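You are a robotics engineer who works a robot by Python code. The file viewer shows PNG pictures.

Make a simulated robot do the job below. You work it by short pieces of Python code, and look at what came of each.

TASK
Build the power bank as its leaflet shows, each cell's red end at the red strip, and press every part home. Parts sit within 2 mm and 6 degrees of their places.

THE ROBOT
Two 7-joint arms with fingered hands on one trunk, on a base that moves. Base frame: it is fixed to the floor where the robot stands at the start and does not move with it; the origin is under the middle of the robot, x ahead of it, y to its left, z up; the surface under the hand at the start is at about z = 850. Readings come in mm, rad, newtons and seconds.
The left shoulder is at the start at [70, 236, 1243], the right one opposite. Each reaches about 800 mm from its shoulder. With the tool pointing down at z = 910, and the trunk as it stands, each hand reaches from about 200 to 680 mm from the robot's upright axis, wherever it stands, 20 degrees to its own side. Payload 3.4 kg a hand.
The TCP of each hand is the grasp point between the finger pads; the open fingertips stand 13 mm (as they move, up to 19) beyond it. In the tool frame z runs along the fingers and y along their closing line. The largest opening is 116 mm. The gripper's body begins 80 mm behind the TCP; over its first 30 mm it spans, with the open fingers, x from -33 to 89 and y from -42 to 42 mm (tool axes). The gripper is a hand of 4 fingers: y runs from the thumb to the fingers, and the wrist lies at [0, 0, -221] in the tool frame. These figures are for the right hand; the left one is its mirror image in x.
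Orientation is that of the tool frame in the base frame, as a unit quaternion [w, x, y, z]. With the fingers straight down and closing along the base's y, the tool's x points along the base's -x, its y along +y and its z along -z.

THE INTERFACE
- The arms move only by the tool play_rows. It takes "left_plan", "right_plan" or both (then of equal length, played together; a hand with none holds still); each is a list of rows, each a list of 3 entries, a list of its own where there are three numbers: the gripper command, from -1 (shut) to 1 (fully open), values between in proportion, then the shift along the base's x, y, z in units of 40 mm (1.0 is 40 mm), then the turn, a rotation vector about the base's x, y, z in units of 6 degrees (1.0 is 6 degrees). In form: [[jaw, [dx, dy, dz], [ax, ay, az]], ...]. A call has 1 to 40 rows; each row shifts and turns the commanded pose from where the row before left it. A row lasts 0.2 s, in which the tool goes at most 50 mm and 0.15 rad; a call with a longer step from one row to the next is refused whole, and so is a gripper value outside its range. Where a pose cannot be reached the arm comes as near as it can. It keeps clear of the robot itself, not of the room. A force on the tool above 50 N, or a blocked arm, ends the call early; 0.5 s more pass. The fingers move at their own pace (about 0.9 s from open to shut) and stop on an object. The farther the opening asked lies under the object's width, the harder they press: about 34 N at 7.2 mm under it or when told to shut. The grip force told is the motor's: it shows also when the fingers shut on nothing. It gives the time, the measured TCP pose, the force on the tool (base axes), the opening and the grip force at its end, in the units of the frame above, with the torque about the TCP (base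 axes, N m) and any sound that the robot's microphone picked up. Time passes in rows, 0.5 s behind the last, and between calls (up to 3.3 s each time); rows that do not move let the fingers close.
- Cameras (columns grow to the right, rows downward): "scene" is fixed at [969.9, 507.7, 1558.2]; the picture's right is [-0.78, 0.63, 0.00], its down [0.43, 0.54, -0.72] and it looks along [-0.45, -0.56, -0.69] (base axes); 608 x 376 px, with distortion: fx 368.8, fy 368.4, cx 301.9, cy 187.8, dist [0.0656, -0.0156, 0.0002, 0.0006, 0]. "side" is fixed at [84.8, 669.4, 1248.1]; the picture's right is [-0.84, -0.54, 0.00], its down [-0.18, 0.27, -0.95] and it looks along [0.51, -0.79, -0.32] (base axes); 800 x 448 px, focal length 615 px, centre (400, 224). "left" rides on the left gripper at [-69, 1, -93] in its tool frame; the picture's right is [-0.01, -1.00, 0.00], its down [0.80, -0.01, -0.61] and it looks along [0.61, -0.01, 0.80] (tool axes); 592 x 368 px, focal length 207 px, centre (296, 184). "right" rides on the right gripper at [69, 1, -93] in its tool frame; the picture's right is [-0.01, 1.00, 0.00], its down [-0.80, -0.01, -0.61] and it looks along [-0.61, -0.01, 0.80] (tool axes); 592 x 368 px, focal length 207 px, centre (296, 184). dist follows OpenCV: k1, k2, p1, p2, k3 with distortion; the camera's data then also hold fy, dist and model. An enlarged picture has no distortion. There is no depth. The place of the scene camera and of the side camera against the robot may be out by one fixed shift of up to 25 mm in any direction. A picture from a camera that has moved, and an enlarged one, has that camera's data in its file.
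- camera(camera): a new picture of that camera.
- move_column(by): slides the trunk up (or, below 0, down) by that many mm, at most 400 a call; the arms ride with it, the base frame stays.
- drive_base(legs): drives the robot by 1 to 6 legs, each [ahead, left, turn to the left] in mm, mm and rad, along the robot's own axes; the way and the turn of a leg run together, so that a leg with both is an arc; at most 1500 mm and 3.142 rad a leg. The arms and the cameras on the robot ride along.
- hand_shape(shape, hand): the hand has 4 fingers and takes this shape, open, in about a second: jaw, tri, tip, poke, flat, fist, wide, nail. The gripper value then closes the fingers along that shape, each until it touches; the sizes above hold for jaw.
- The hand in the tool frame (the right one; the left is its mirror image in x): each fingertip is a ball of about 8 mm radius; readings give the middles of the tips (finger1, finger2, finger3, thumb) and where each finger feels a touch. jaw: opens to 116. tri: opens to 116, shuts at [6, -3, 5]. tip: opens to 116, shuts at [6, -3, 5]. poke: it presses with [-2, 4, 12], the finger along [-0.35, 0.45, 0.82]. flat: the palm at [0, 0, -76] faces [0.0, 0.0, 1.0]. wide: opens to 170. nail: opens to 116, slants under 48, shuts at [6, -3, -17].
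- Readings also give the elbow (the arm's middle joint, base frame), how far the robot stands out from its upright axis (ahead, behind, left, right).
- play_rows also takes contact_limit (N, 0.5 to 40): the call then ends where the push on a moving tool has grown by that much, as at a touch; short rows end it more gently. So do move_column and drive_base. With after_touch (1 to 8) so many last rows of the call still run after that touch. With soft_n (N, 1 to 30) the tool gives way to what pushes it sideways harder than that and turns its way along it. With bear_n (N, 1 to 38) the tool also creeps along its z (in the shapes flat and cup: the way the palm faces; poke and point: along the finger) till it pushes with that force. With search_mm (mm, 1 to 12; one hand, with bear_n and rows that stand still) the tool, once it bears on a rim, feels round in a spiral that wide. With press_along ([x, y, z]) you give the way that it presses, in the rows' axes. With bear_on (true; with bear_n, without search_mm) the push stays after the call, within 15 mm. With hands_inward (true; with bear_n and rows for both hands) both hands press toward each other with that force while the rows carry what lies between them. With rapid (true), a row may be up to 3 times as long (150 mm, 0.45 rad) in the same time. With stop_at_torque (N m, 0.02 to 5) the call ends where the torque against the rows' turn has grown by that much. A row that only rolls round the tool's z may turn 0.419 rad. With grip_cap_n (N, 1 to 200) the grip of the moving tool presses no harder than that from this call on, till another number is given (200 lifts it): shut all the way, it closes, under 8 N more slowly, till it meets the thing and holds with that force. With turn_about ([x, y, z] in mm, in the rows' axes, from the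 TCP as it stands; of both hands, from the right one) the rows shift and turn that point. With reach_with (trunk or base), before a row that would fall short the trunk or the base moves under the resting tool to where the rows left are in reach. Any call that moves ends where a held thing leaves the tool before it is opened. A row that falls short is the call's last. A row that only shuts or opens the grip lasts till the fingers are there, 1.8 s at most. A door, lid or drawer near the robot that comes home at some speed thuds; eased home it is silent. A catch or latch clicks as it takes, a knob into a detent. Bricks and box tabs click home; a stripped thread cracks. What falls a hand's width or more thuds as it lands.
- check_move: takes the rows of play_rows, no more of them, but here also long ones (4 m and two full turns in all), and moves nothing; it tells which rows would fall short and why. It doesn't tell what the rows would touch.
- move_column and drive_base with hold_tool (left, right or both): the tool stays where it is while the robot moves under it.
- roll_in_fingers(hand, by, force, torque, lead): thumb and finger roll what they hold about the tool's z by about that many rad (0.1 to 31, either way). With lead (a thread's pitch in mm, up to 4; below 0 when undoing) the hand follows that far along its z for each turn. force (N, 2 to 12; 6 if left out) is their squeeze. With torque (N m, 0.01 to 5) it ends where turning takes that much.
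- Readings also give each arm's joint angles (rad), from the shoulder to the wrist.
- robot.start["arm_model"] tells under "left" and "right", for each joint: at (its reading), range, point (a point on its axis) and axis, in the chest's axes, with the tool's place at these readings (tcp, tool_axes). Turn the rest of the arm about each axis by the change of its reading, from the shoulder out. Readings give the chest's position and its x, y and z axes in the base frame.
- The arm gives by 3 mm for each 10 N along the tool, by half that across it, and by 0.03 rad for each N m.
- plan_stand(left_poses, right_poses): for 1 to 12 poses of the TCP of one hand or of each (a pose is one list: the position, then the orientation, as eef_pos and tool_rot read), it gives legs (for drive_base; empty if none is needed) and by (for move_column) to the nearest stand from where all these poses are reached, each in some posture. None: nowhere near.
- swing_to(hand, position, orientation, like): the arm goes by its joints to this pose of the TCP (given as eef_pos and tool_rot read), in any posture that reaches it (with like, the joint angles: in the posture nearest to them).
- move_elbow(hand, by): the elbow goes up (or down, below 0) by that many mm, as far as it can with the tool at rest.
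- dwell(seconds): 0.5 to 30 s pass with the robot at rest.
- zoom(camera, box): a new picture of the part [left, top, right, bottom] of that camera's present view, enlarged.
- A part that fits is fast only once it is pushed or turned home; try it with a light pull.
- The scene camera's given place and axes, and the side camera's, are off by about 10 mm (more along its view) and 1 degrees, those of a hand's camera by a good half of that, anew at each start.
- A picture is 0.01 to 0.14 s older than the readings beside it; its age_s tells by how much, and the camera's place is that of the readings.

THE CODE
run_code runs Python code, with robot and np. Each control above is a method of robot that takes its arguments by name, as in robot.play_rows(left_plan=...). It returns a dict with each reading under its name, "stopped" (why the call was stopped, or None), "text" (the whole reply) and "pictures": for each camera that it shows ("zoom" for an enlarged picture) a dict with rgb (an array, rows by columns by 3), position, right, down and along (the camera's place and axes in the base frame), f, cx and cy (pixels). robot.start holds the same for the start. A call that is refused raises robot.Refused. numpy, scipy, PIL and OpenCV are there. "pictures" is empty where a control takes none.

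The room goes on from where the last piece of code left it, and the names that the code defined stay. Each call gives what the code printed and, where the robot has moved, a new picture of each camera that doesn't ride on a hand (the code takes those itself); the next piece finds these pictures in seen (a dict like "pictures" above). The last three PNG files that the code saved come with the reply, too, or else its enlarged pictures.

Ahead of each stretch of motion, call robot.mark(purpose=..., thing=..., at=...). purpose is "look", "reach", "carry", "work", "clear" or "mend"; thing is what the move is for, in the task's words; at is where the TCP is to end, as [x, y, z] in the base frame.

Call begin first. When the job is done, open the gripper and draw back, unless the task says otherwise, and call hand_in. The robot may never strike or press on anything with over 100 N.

Request:
begin()

```text
The code runs in /workdir/runs/start0.
time: 0.0
left_eef_pos: [534.1, 157.1, 1103.5]
left_tool_rot: [-0.002, 0.001, 1.0, 0.0]
left_contact_force: [-0.5, 0.4, -0.2]
left_moment: [-0.04, -0.01, 0.0]
left_opening: 115.6
left_grip_force: 0.0
left_shape: jaw
left_fingertips: [[-19.1, 66.5, 4.9], [19.2, 65.7, 5.5], [18.0, -65.7, 5.5], [-19.3, -65.8, 5.2]]
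left_joint angles: [1.475, 0.536, -1.169, 1.421, -1.714, 1.904, -0.728]
left_elbow: [318.7, 352.9, 1233.0]
right_eef_pos: [372.0, -175.9, 1190.0]
right_tool_rot: [0.0, 0.0, 1.0, 0.001]
right_contact_force: [0.8, 0.0, 0.3]
right_moment: [0.01, -0.04, -0.01]
right_opening: 115.7
right_grip_force: 0.0
right_shape: jaw
right_fingertips: [[19.1, 66.6, 5.1], [-18.8, 66.3, 4.9], [-19.2, -65.7, 5.2], [18.8, -66.4, 5.3]]
right_joint angles: [-0.215, 2.557, 0.604, 2.058, -0.627, 1.3, 2.349]
right_elbow: [142.8, -375.5, 1470.8]
trunk travel left (down, up): [-750.0, 190.0]
robot x, y, heading: [-1.2, -1.2, -0.002]
stands out: [630.0, 263.0, 429.0, 447.0]
chest position: [3.5, 0.3, 1243.7]
chest axes: [[1.0, 0.0, -0.0027], [0.0, 1.0, 0.0001], [0.0027, -0.0001, 1.0]]
at 0 s; pictures: scene, side
```

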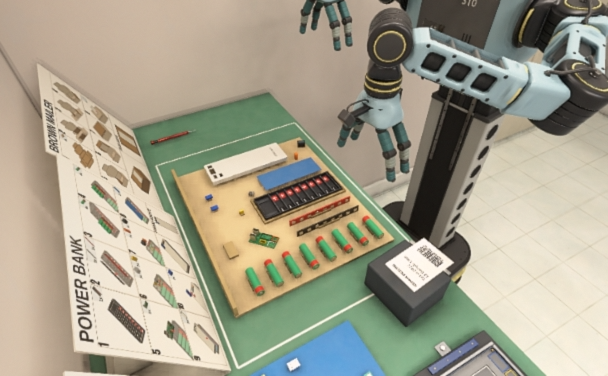

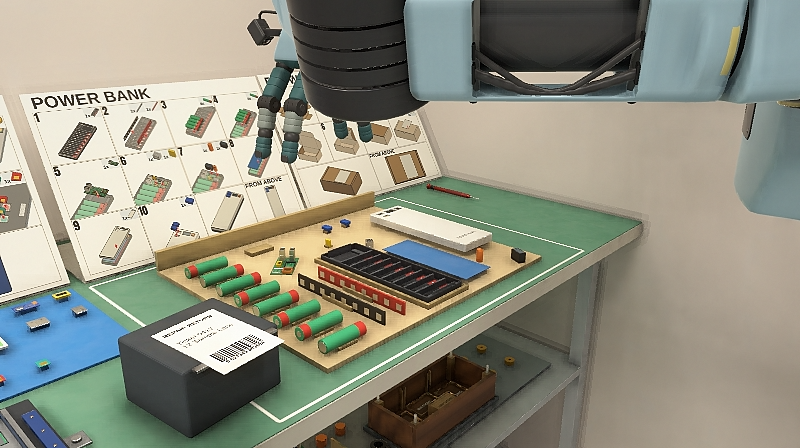

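```python
from PIL import Image
import cv2
print(robot.start.keys())
def save(p,name,scale=1):
    im=Image.fromarray(np.asarray(p['rgb']).astype(np.uint8))
    if scale!=1: im=im.resize((int(im.width*scale),int(im.height*scale)),Image.LANCZOS)
    im.save(name)
r=robot.zoom(camera='side',box=[20,75,300,285])
p=r['pictures']['zoom']; print(p['rgb'].shape,{k:v for k,v in p.items() if k!='rgb'})
save(p,'a.png')
r=robot.camera(camera='left'); p=r['pictures']['left']; save(p,'b.png',2);print({k:v for k,v in p.items() if k!='rgb'})
r=robot.camera(camera='right'); p=r['pictures']['right']; save(p,'c.png',2);print({k:v for k,v in p.items() if k!='rgb'})
```

```text
dict_keys(['stopped', 'text', 'time', 'left_eef_pos', 'left_tool_rot', 'left_contact_force', 'left_moment', 'left_opening', 'left_grip_force', 'left_shape', 'left_fingertips', 'left_joint angles', 'left_elbow', 'right_eef_pos', 'right_tool_rot', 'right_contact_force', 'right_moment', 'right_opening', 'right_grip_force', 'right_shape', 'right_fingertips', 'right_joint angles', 'right_elbow', 'trunk travel left (down, up)', 'robot x, y, heading', 'stands out', 'chest position', 'chest axes', 'pictures', 'arm_model'])
(448, 800, 3) {'position': array([  84.8,  669.4, 1248.1]), 'right': array([-0.8394, -0.5435,  0.    ]), 'down': array([-0.176 ,  0.2718, -0.9461]), 'along': array([ 0.5143, -0.7941, -0.3239]), 'f': 1312.9, 'cx': 853.3, 'cy': 317.9, 'age_s': 0.096}
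{'position': array([ 604.6,  157.3, 1195.5]), 'right': array([ 9.2e-03, -1.0e+00,  5.0e-04]), 'down': array([-0.7942, -0.007 ,  0.6076]), 'along': array([-0.6076, -0.006 , -0.7942]), 'f': 206.9, 'cx': 296.0, 'cy': 184.0, 'age_s': 0.101}
{'position': array([ 301.8, -174.1, 1283.2]), 'right': array([0.009 , 1.    , 0.0012]), 'down': array([ 0.795 , -0.0079,  0.6066]), 'along': array([ 0.6066, -0.0045, -0.795 ]), 'f': 206.9, 'cx': 296.0, 'cy': 184.0, 'age_s': 0.114}
at 0 s; pictures: a.png, b.png, c.png
```

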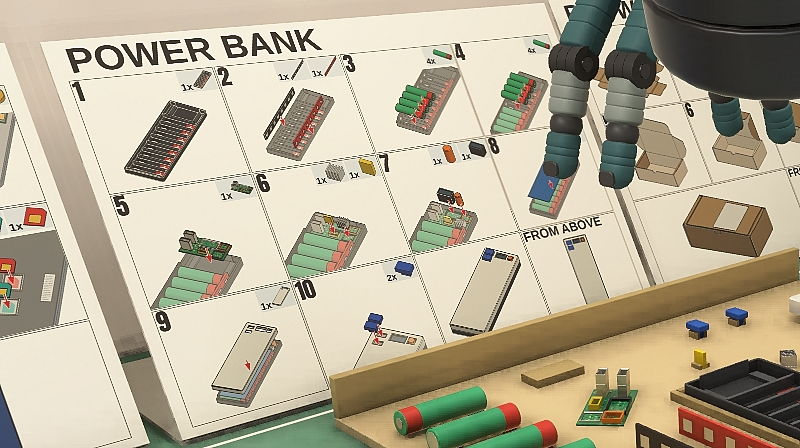

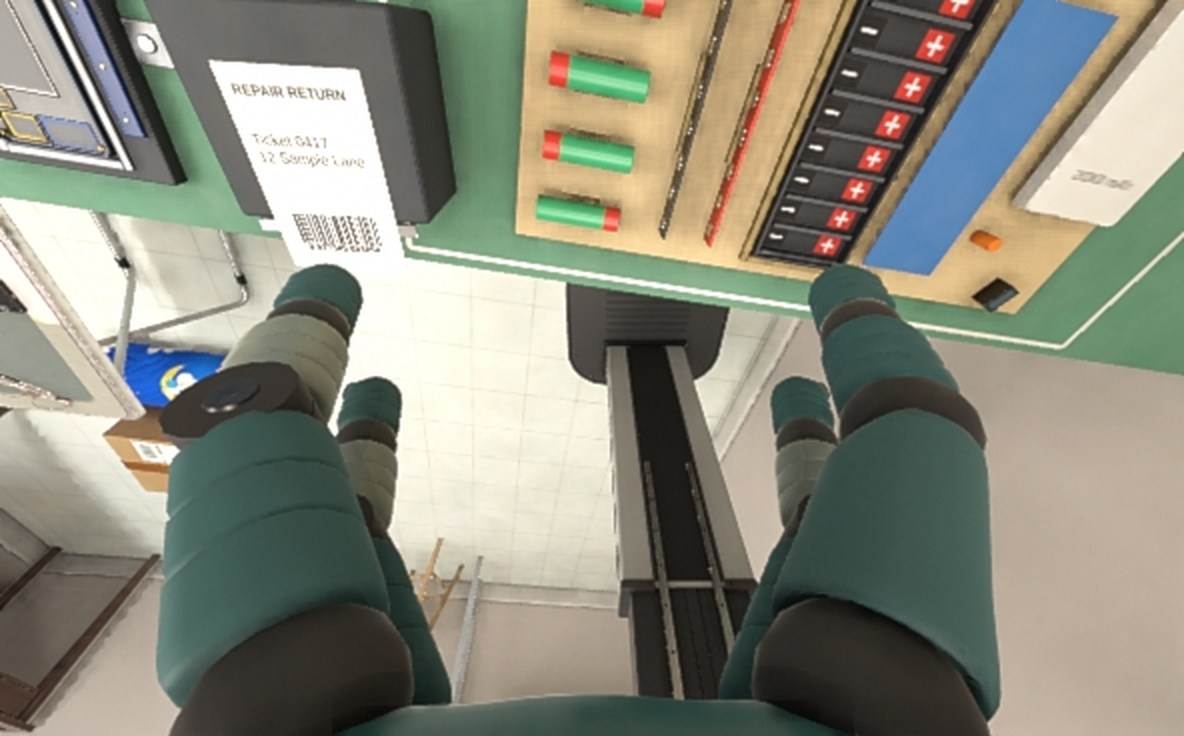

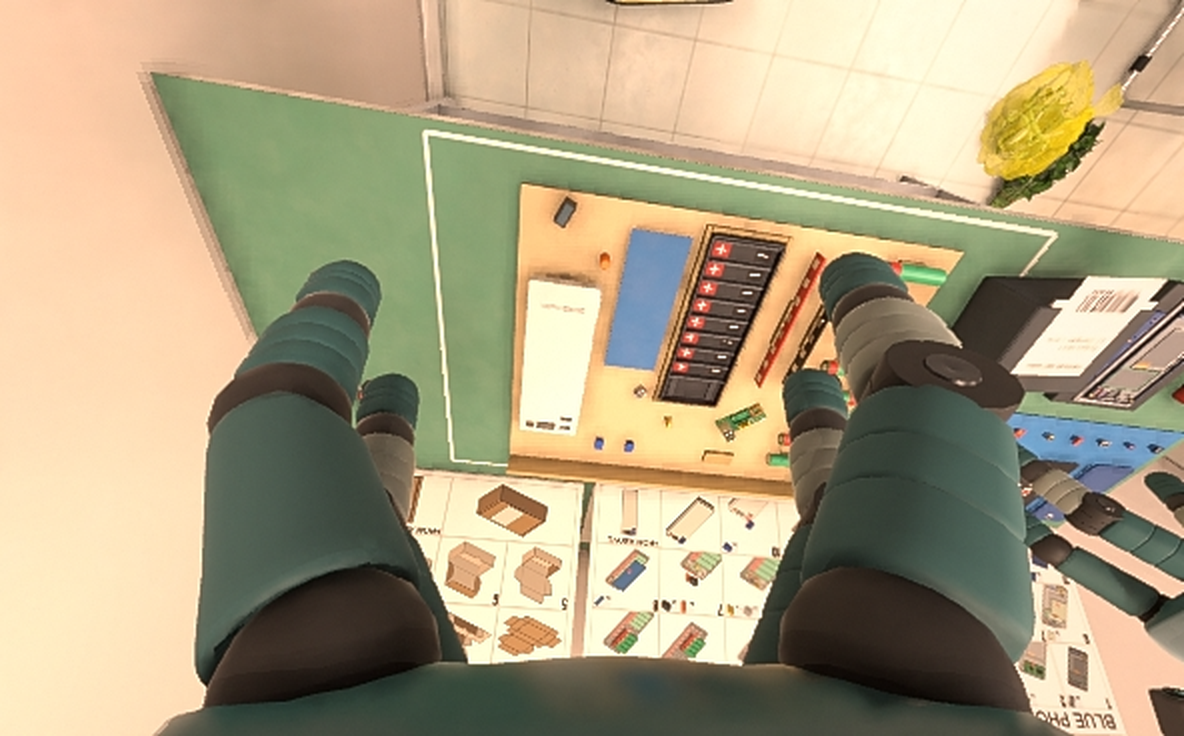

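```python
def Z(cam,box,name=None,scale=1):
    r=robot.zoom(camera=cam,box=[float(b) for b in box]); p=r['pictures']['zoom']
    if name: save(p,name,scale)
    return p
Z('side',[28,95,161,170],'a.png',1.6)
Z('side',[140,85,273,160],'b.png',1.6)
Z('side',[45,150,178,225],'c.png',1.6)
```

```text
at 0 s; pictures: a.png, b.png, c.png
```

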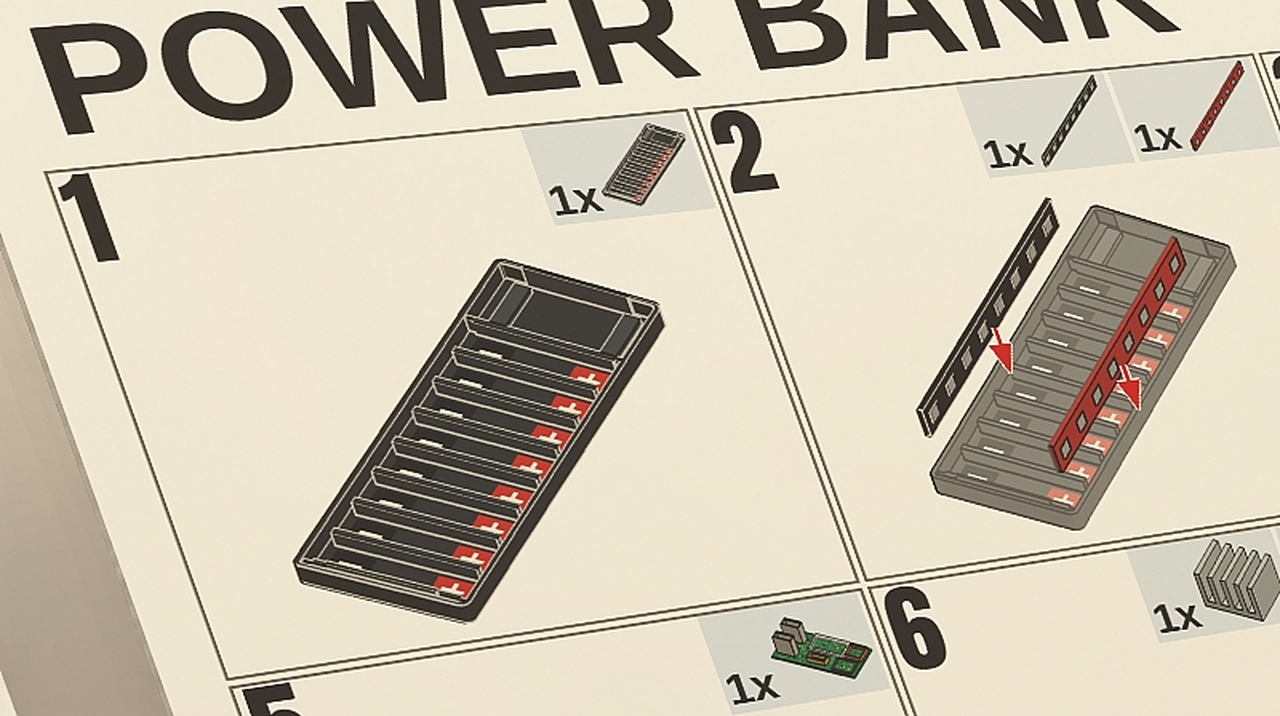

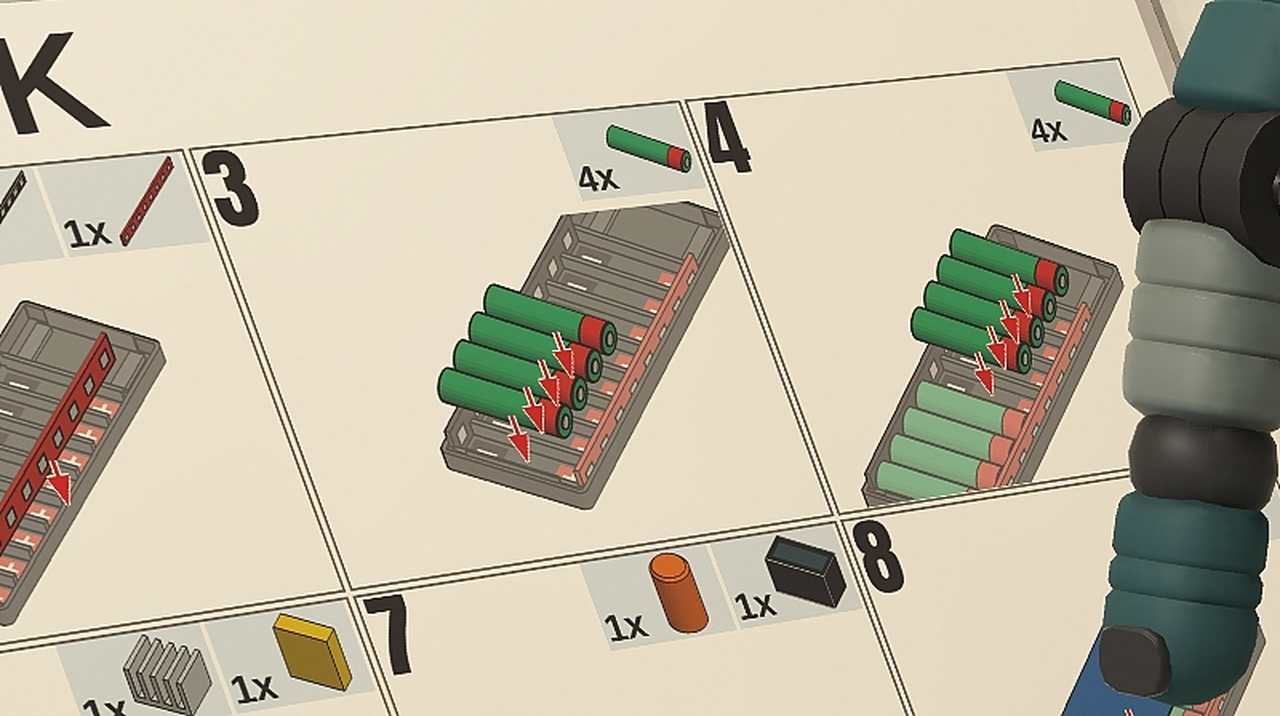

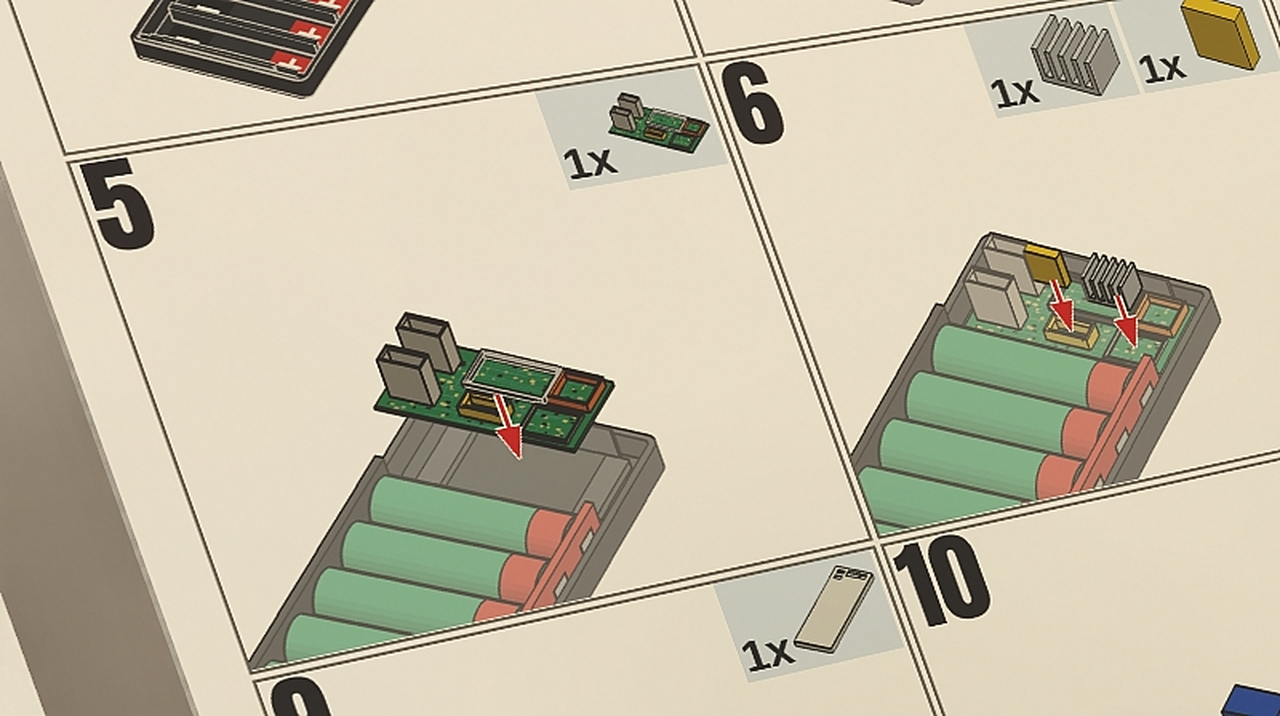

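```python
Z('side',[160,130,293,205],'a.png',1.6)
Z('side',[70,195,203,270],'b.png',1.6)
Z('side',[180,165,313,240],'c.png',1.6)
```

```text
at 0 s; pictures: a.png, b.png, c.png
```

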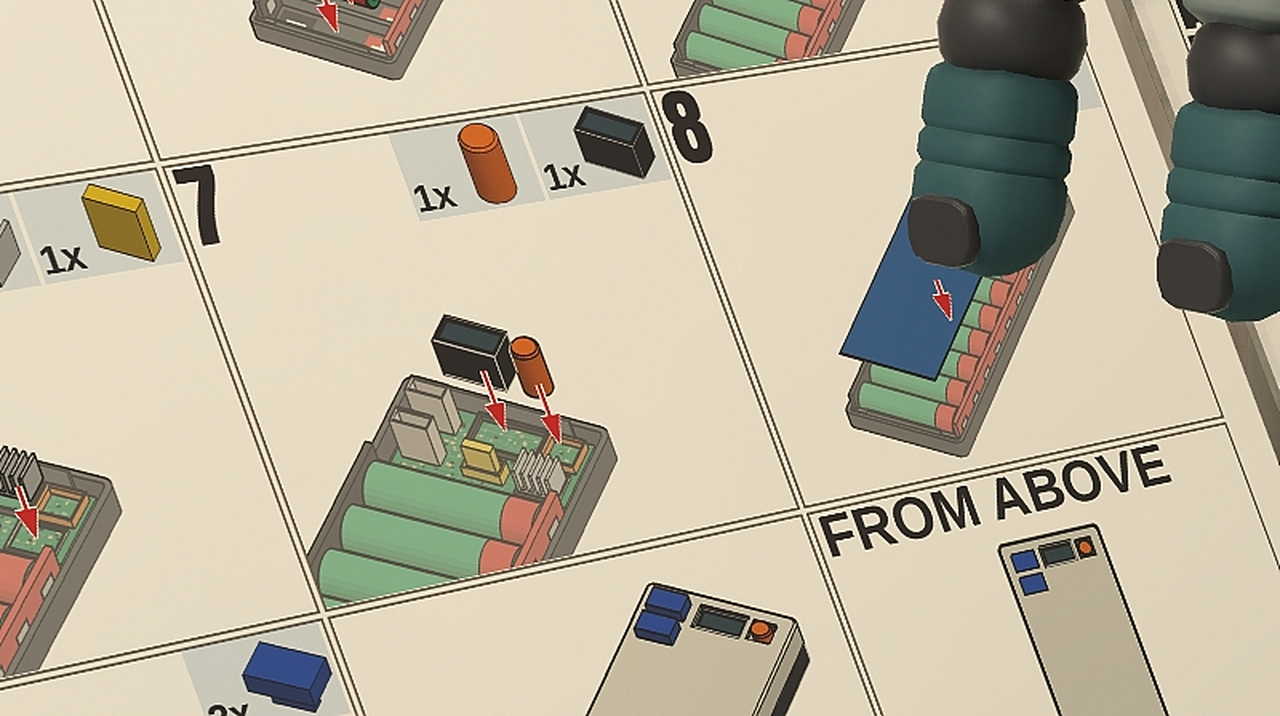

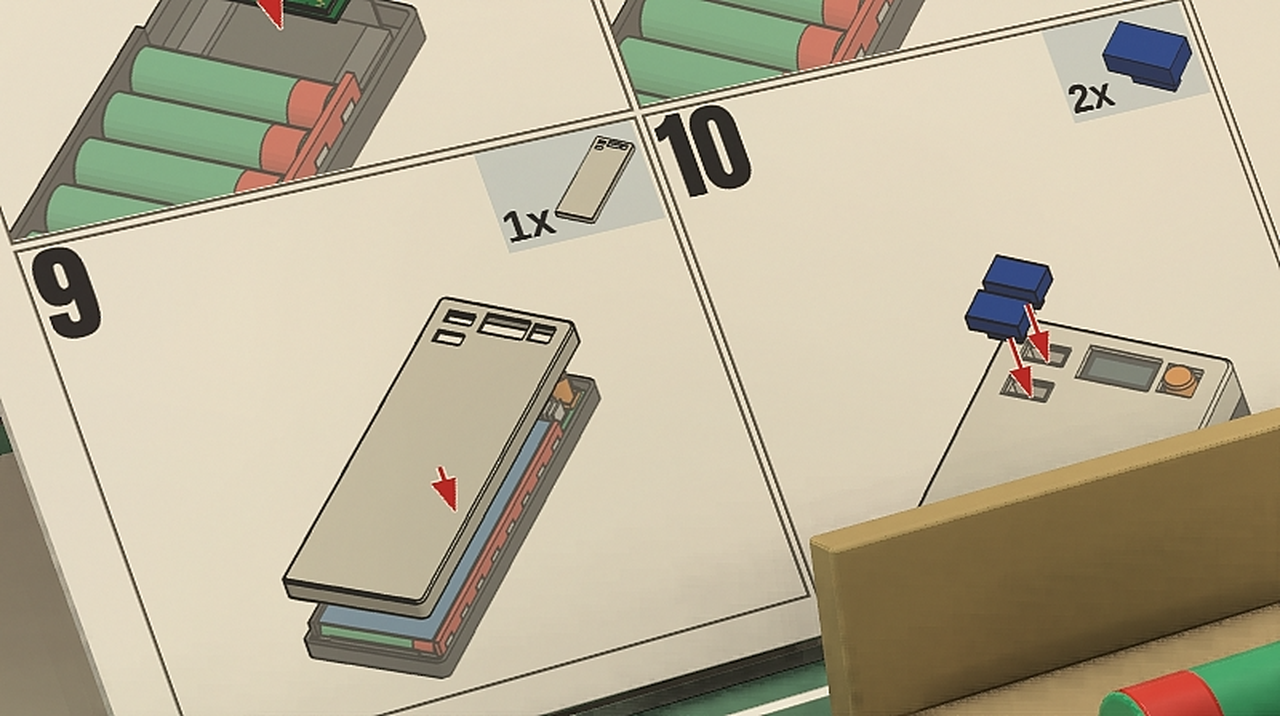

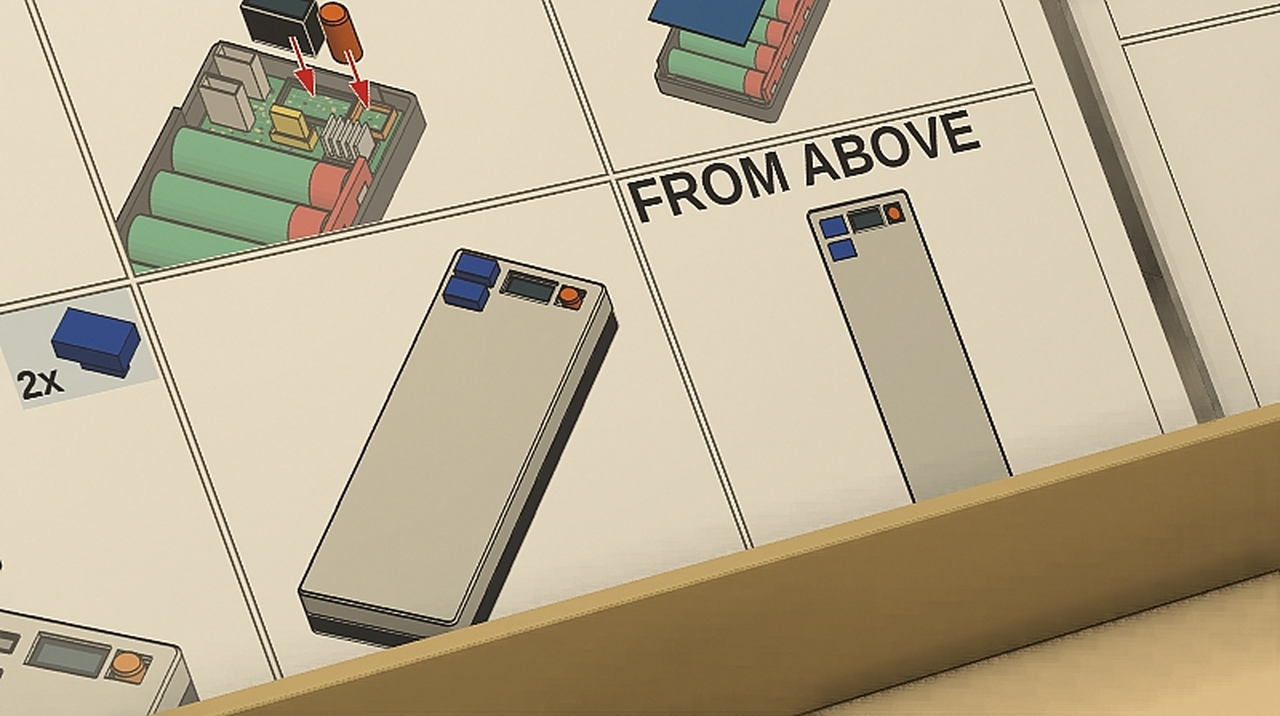

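```python
Z('side',[150,190,550,380],'a.png',1.8)
Z('scene',[160,125,400,325],'b.png',2)
Z('right',[240,80,500,245],'c.png',2)
```

```text
at 0 s; pictures: a.png, b.png, c.png
```

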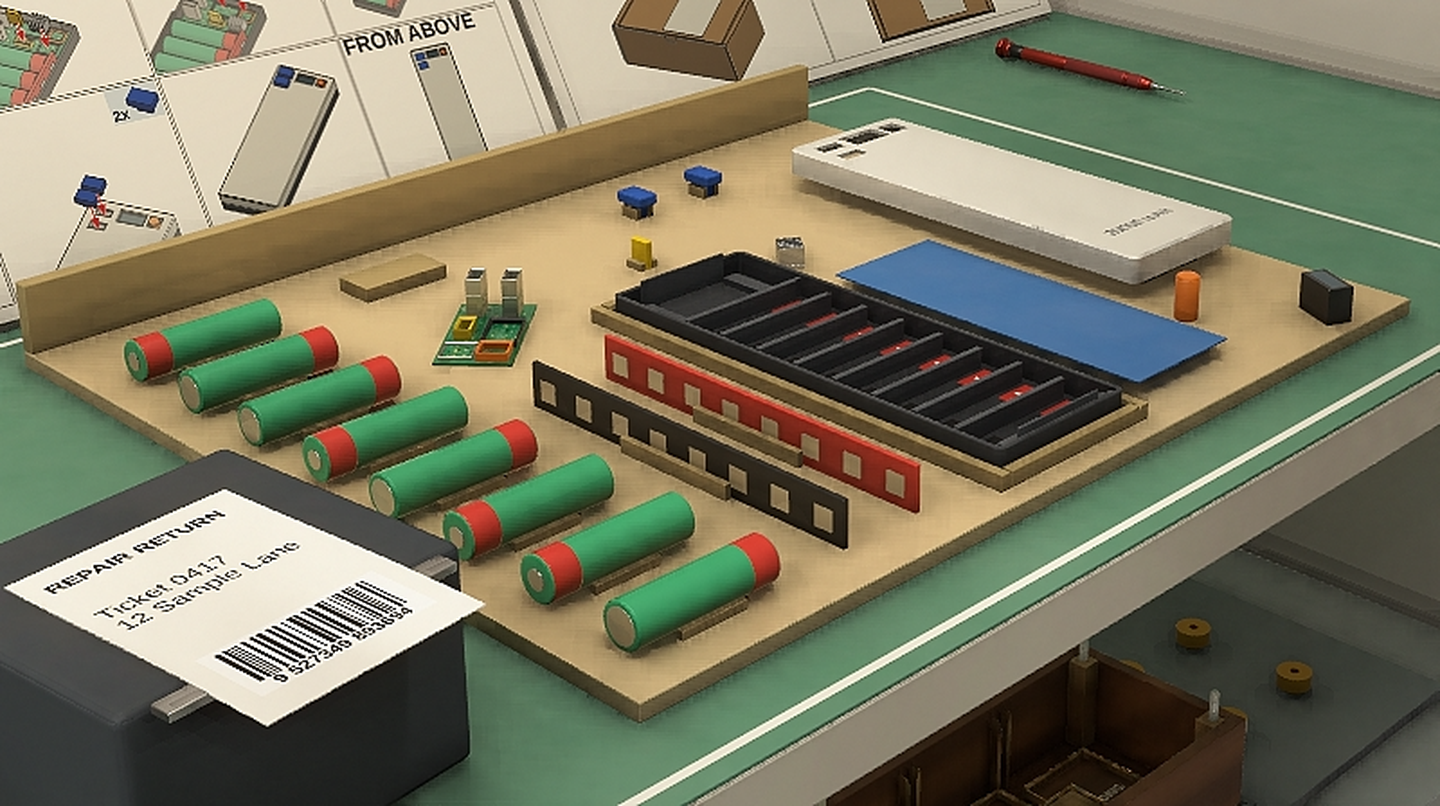

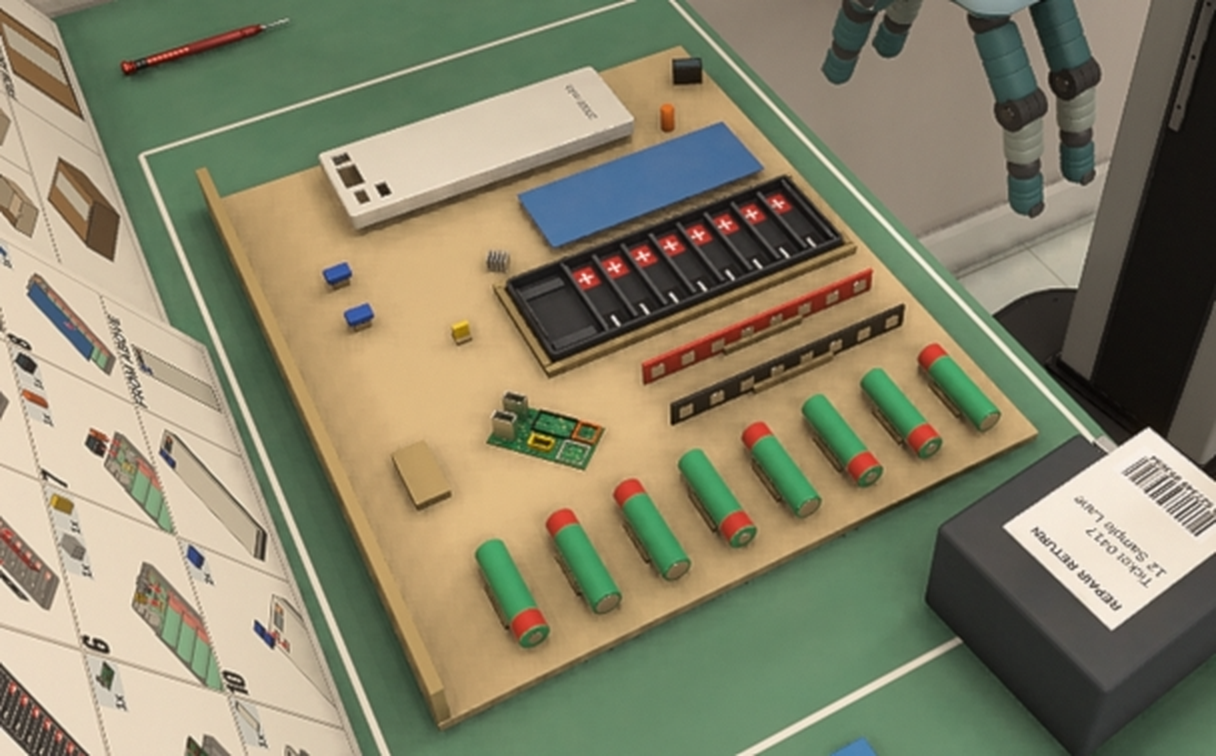

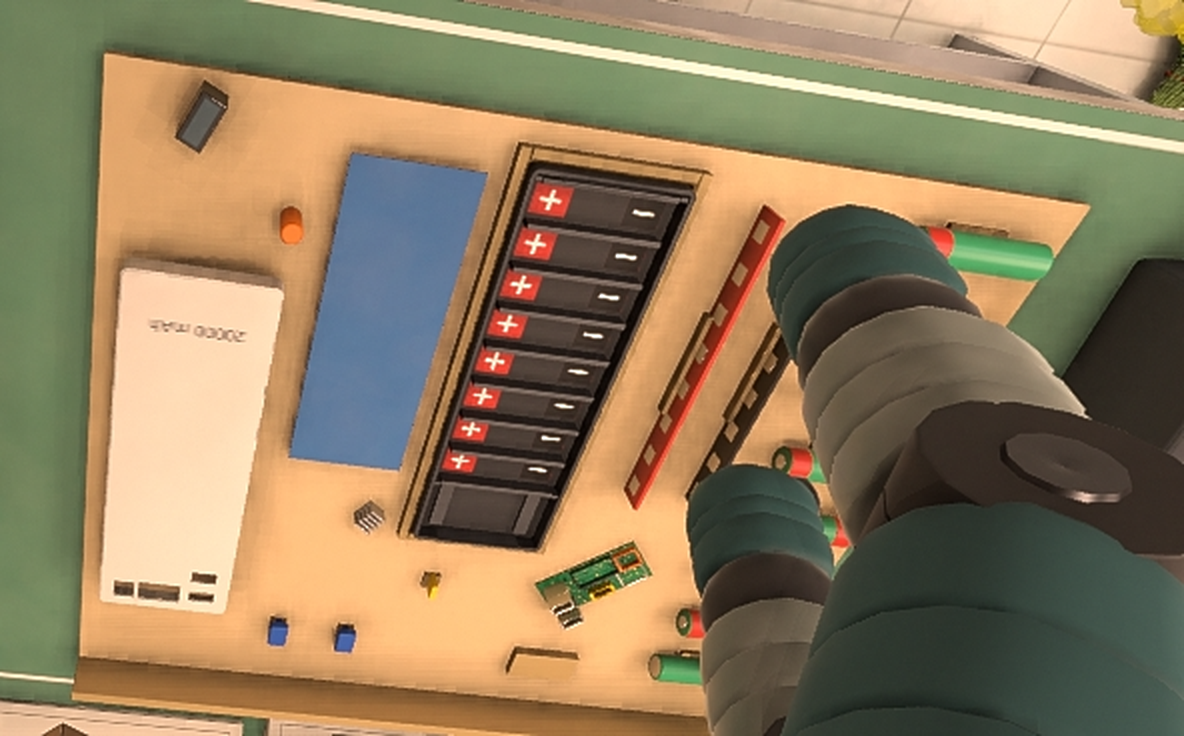

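```python
Z('side',[305,235,400,295],'a.png',1.8)
Z('side',[380,255,480,315],'b.png',1.8)
Z('side',[240,210,360,280],'c.png',1.8)
```

```text
at 0 s; pictures: a.png, b.png, c.png
```

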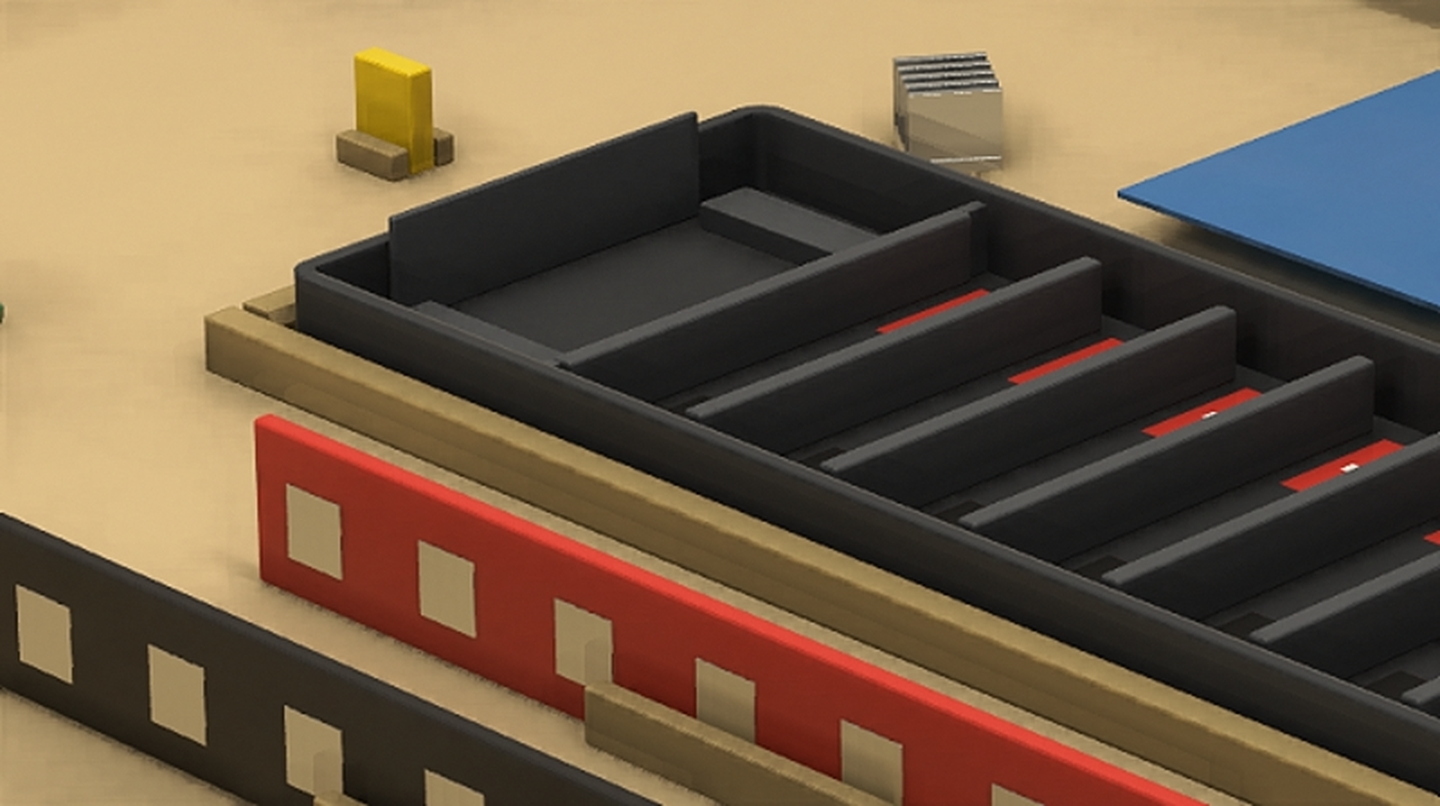

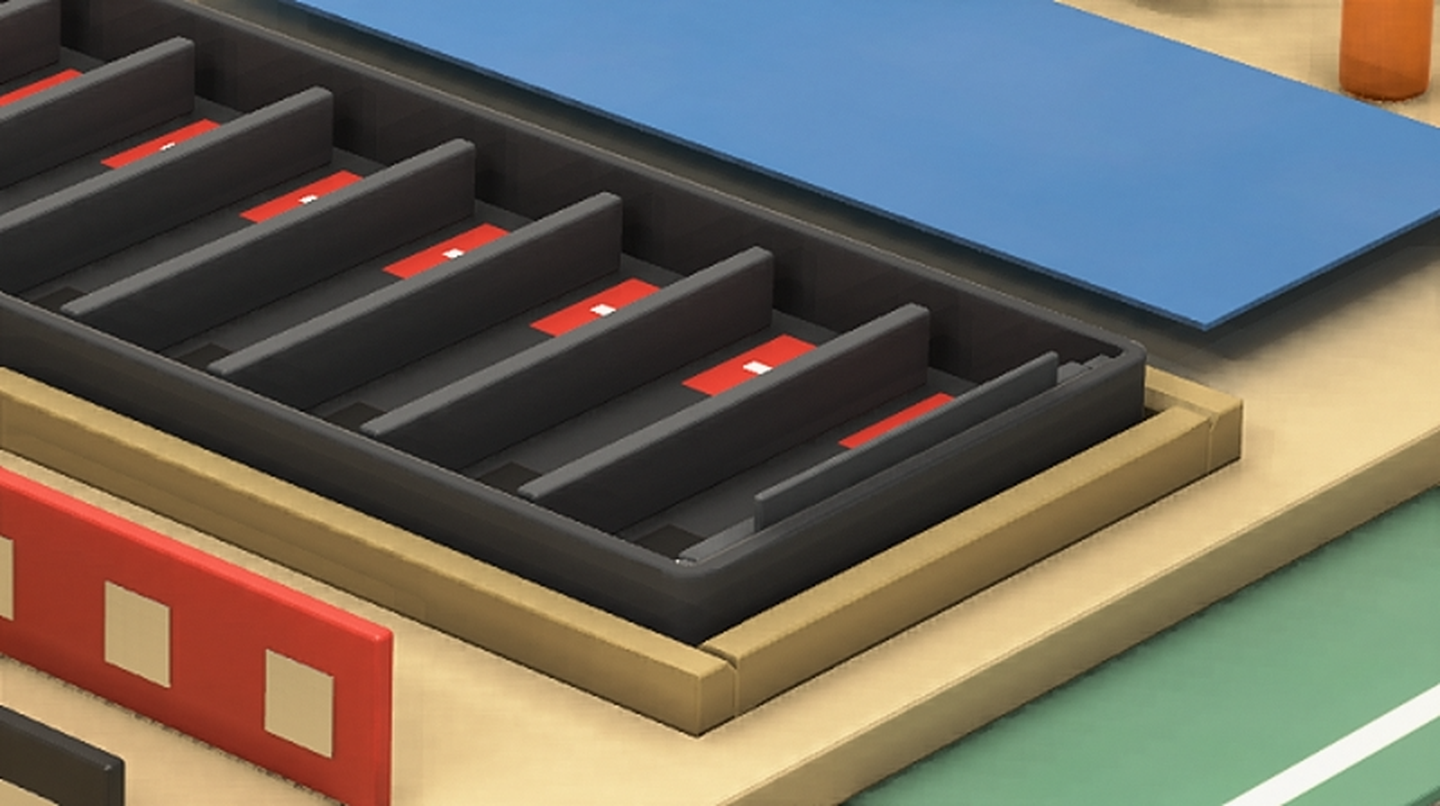

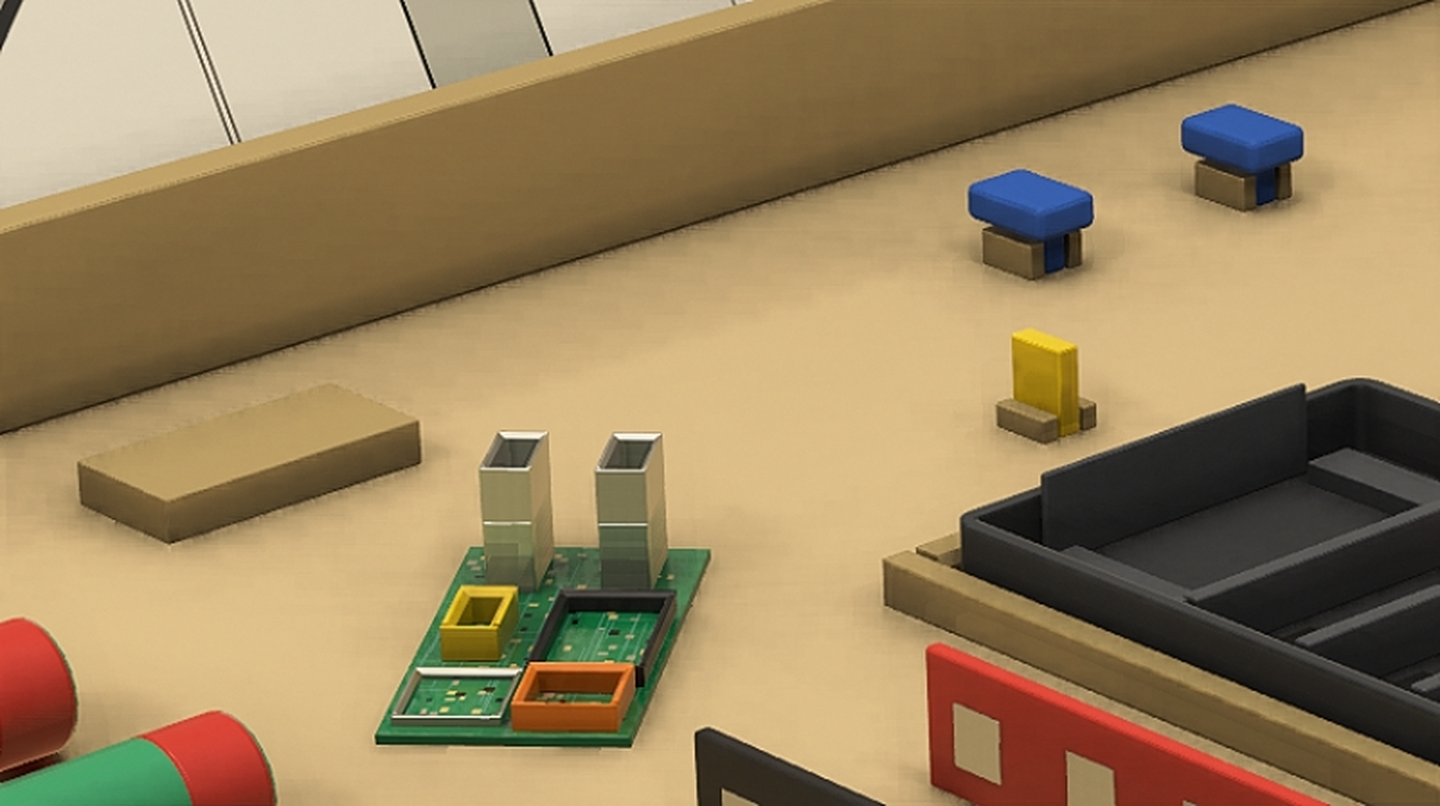

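```python
Z('side',[290,260,420,335],'a.png',1.8)
Z('side',[420,215,545,285],'b.png',1.8)
Z('side',[350,195,460,260],'c.png',1.8)
```

```text
at 0 s; pictures: a.png, b.png, c.png
```

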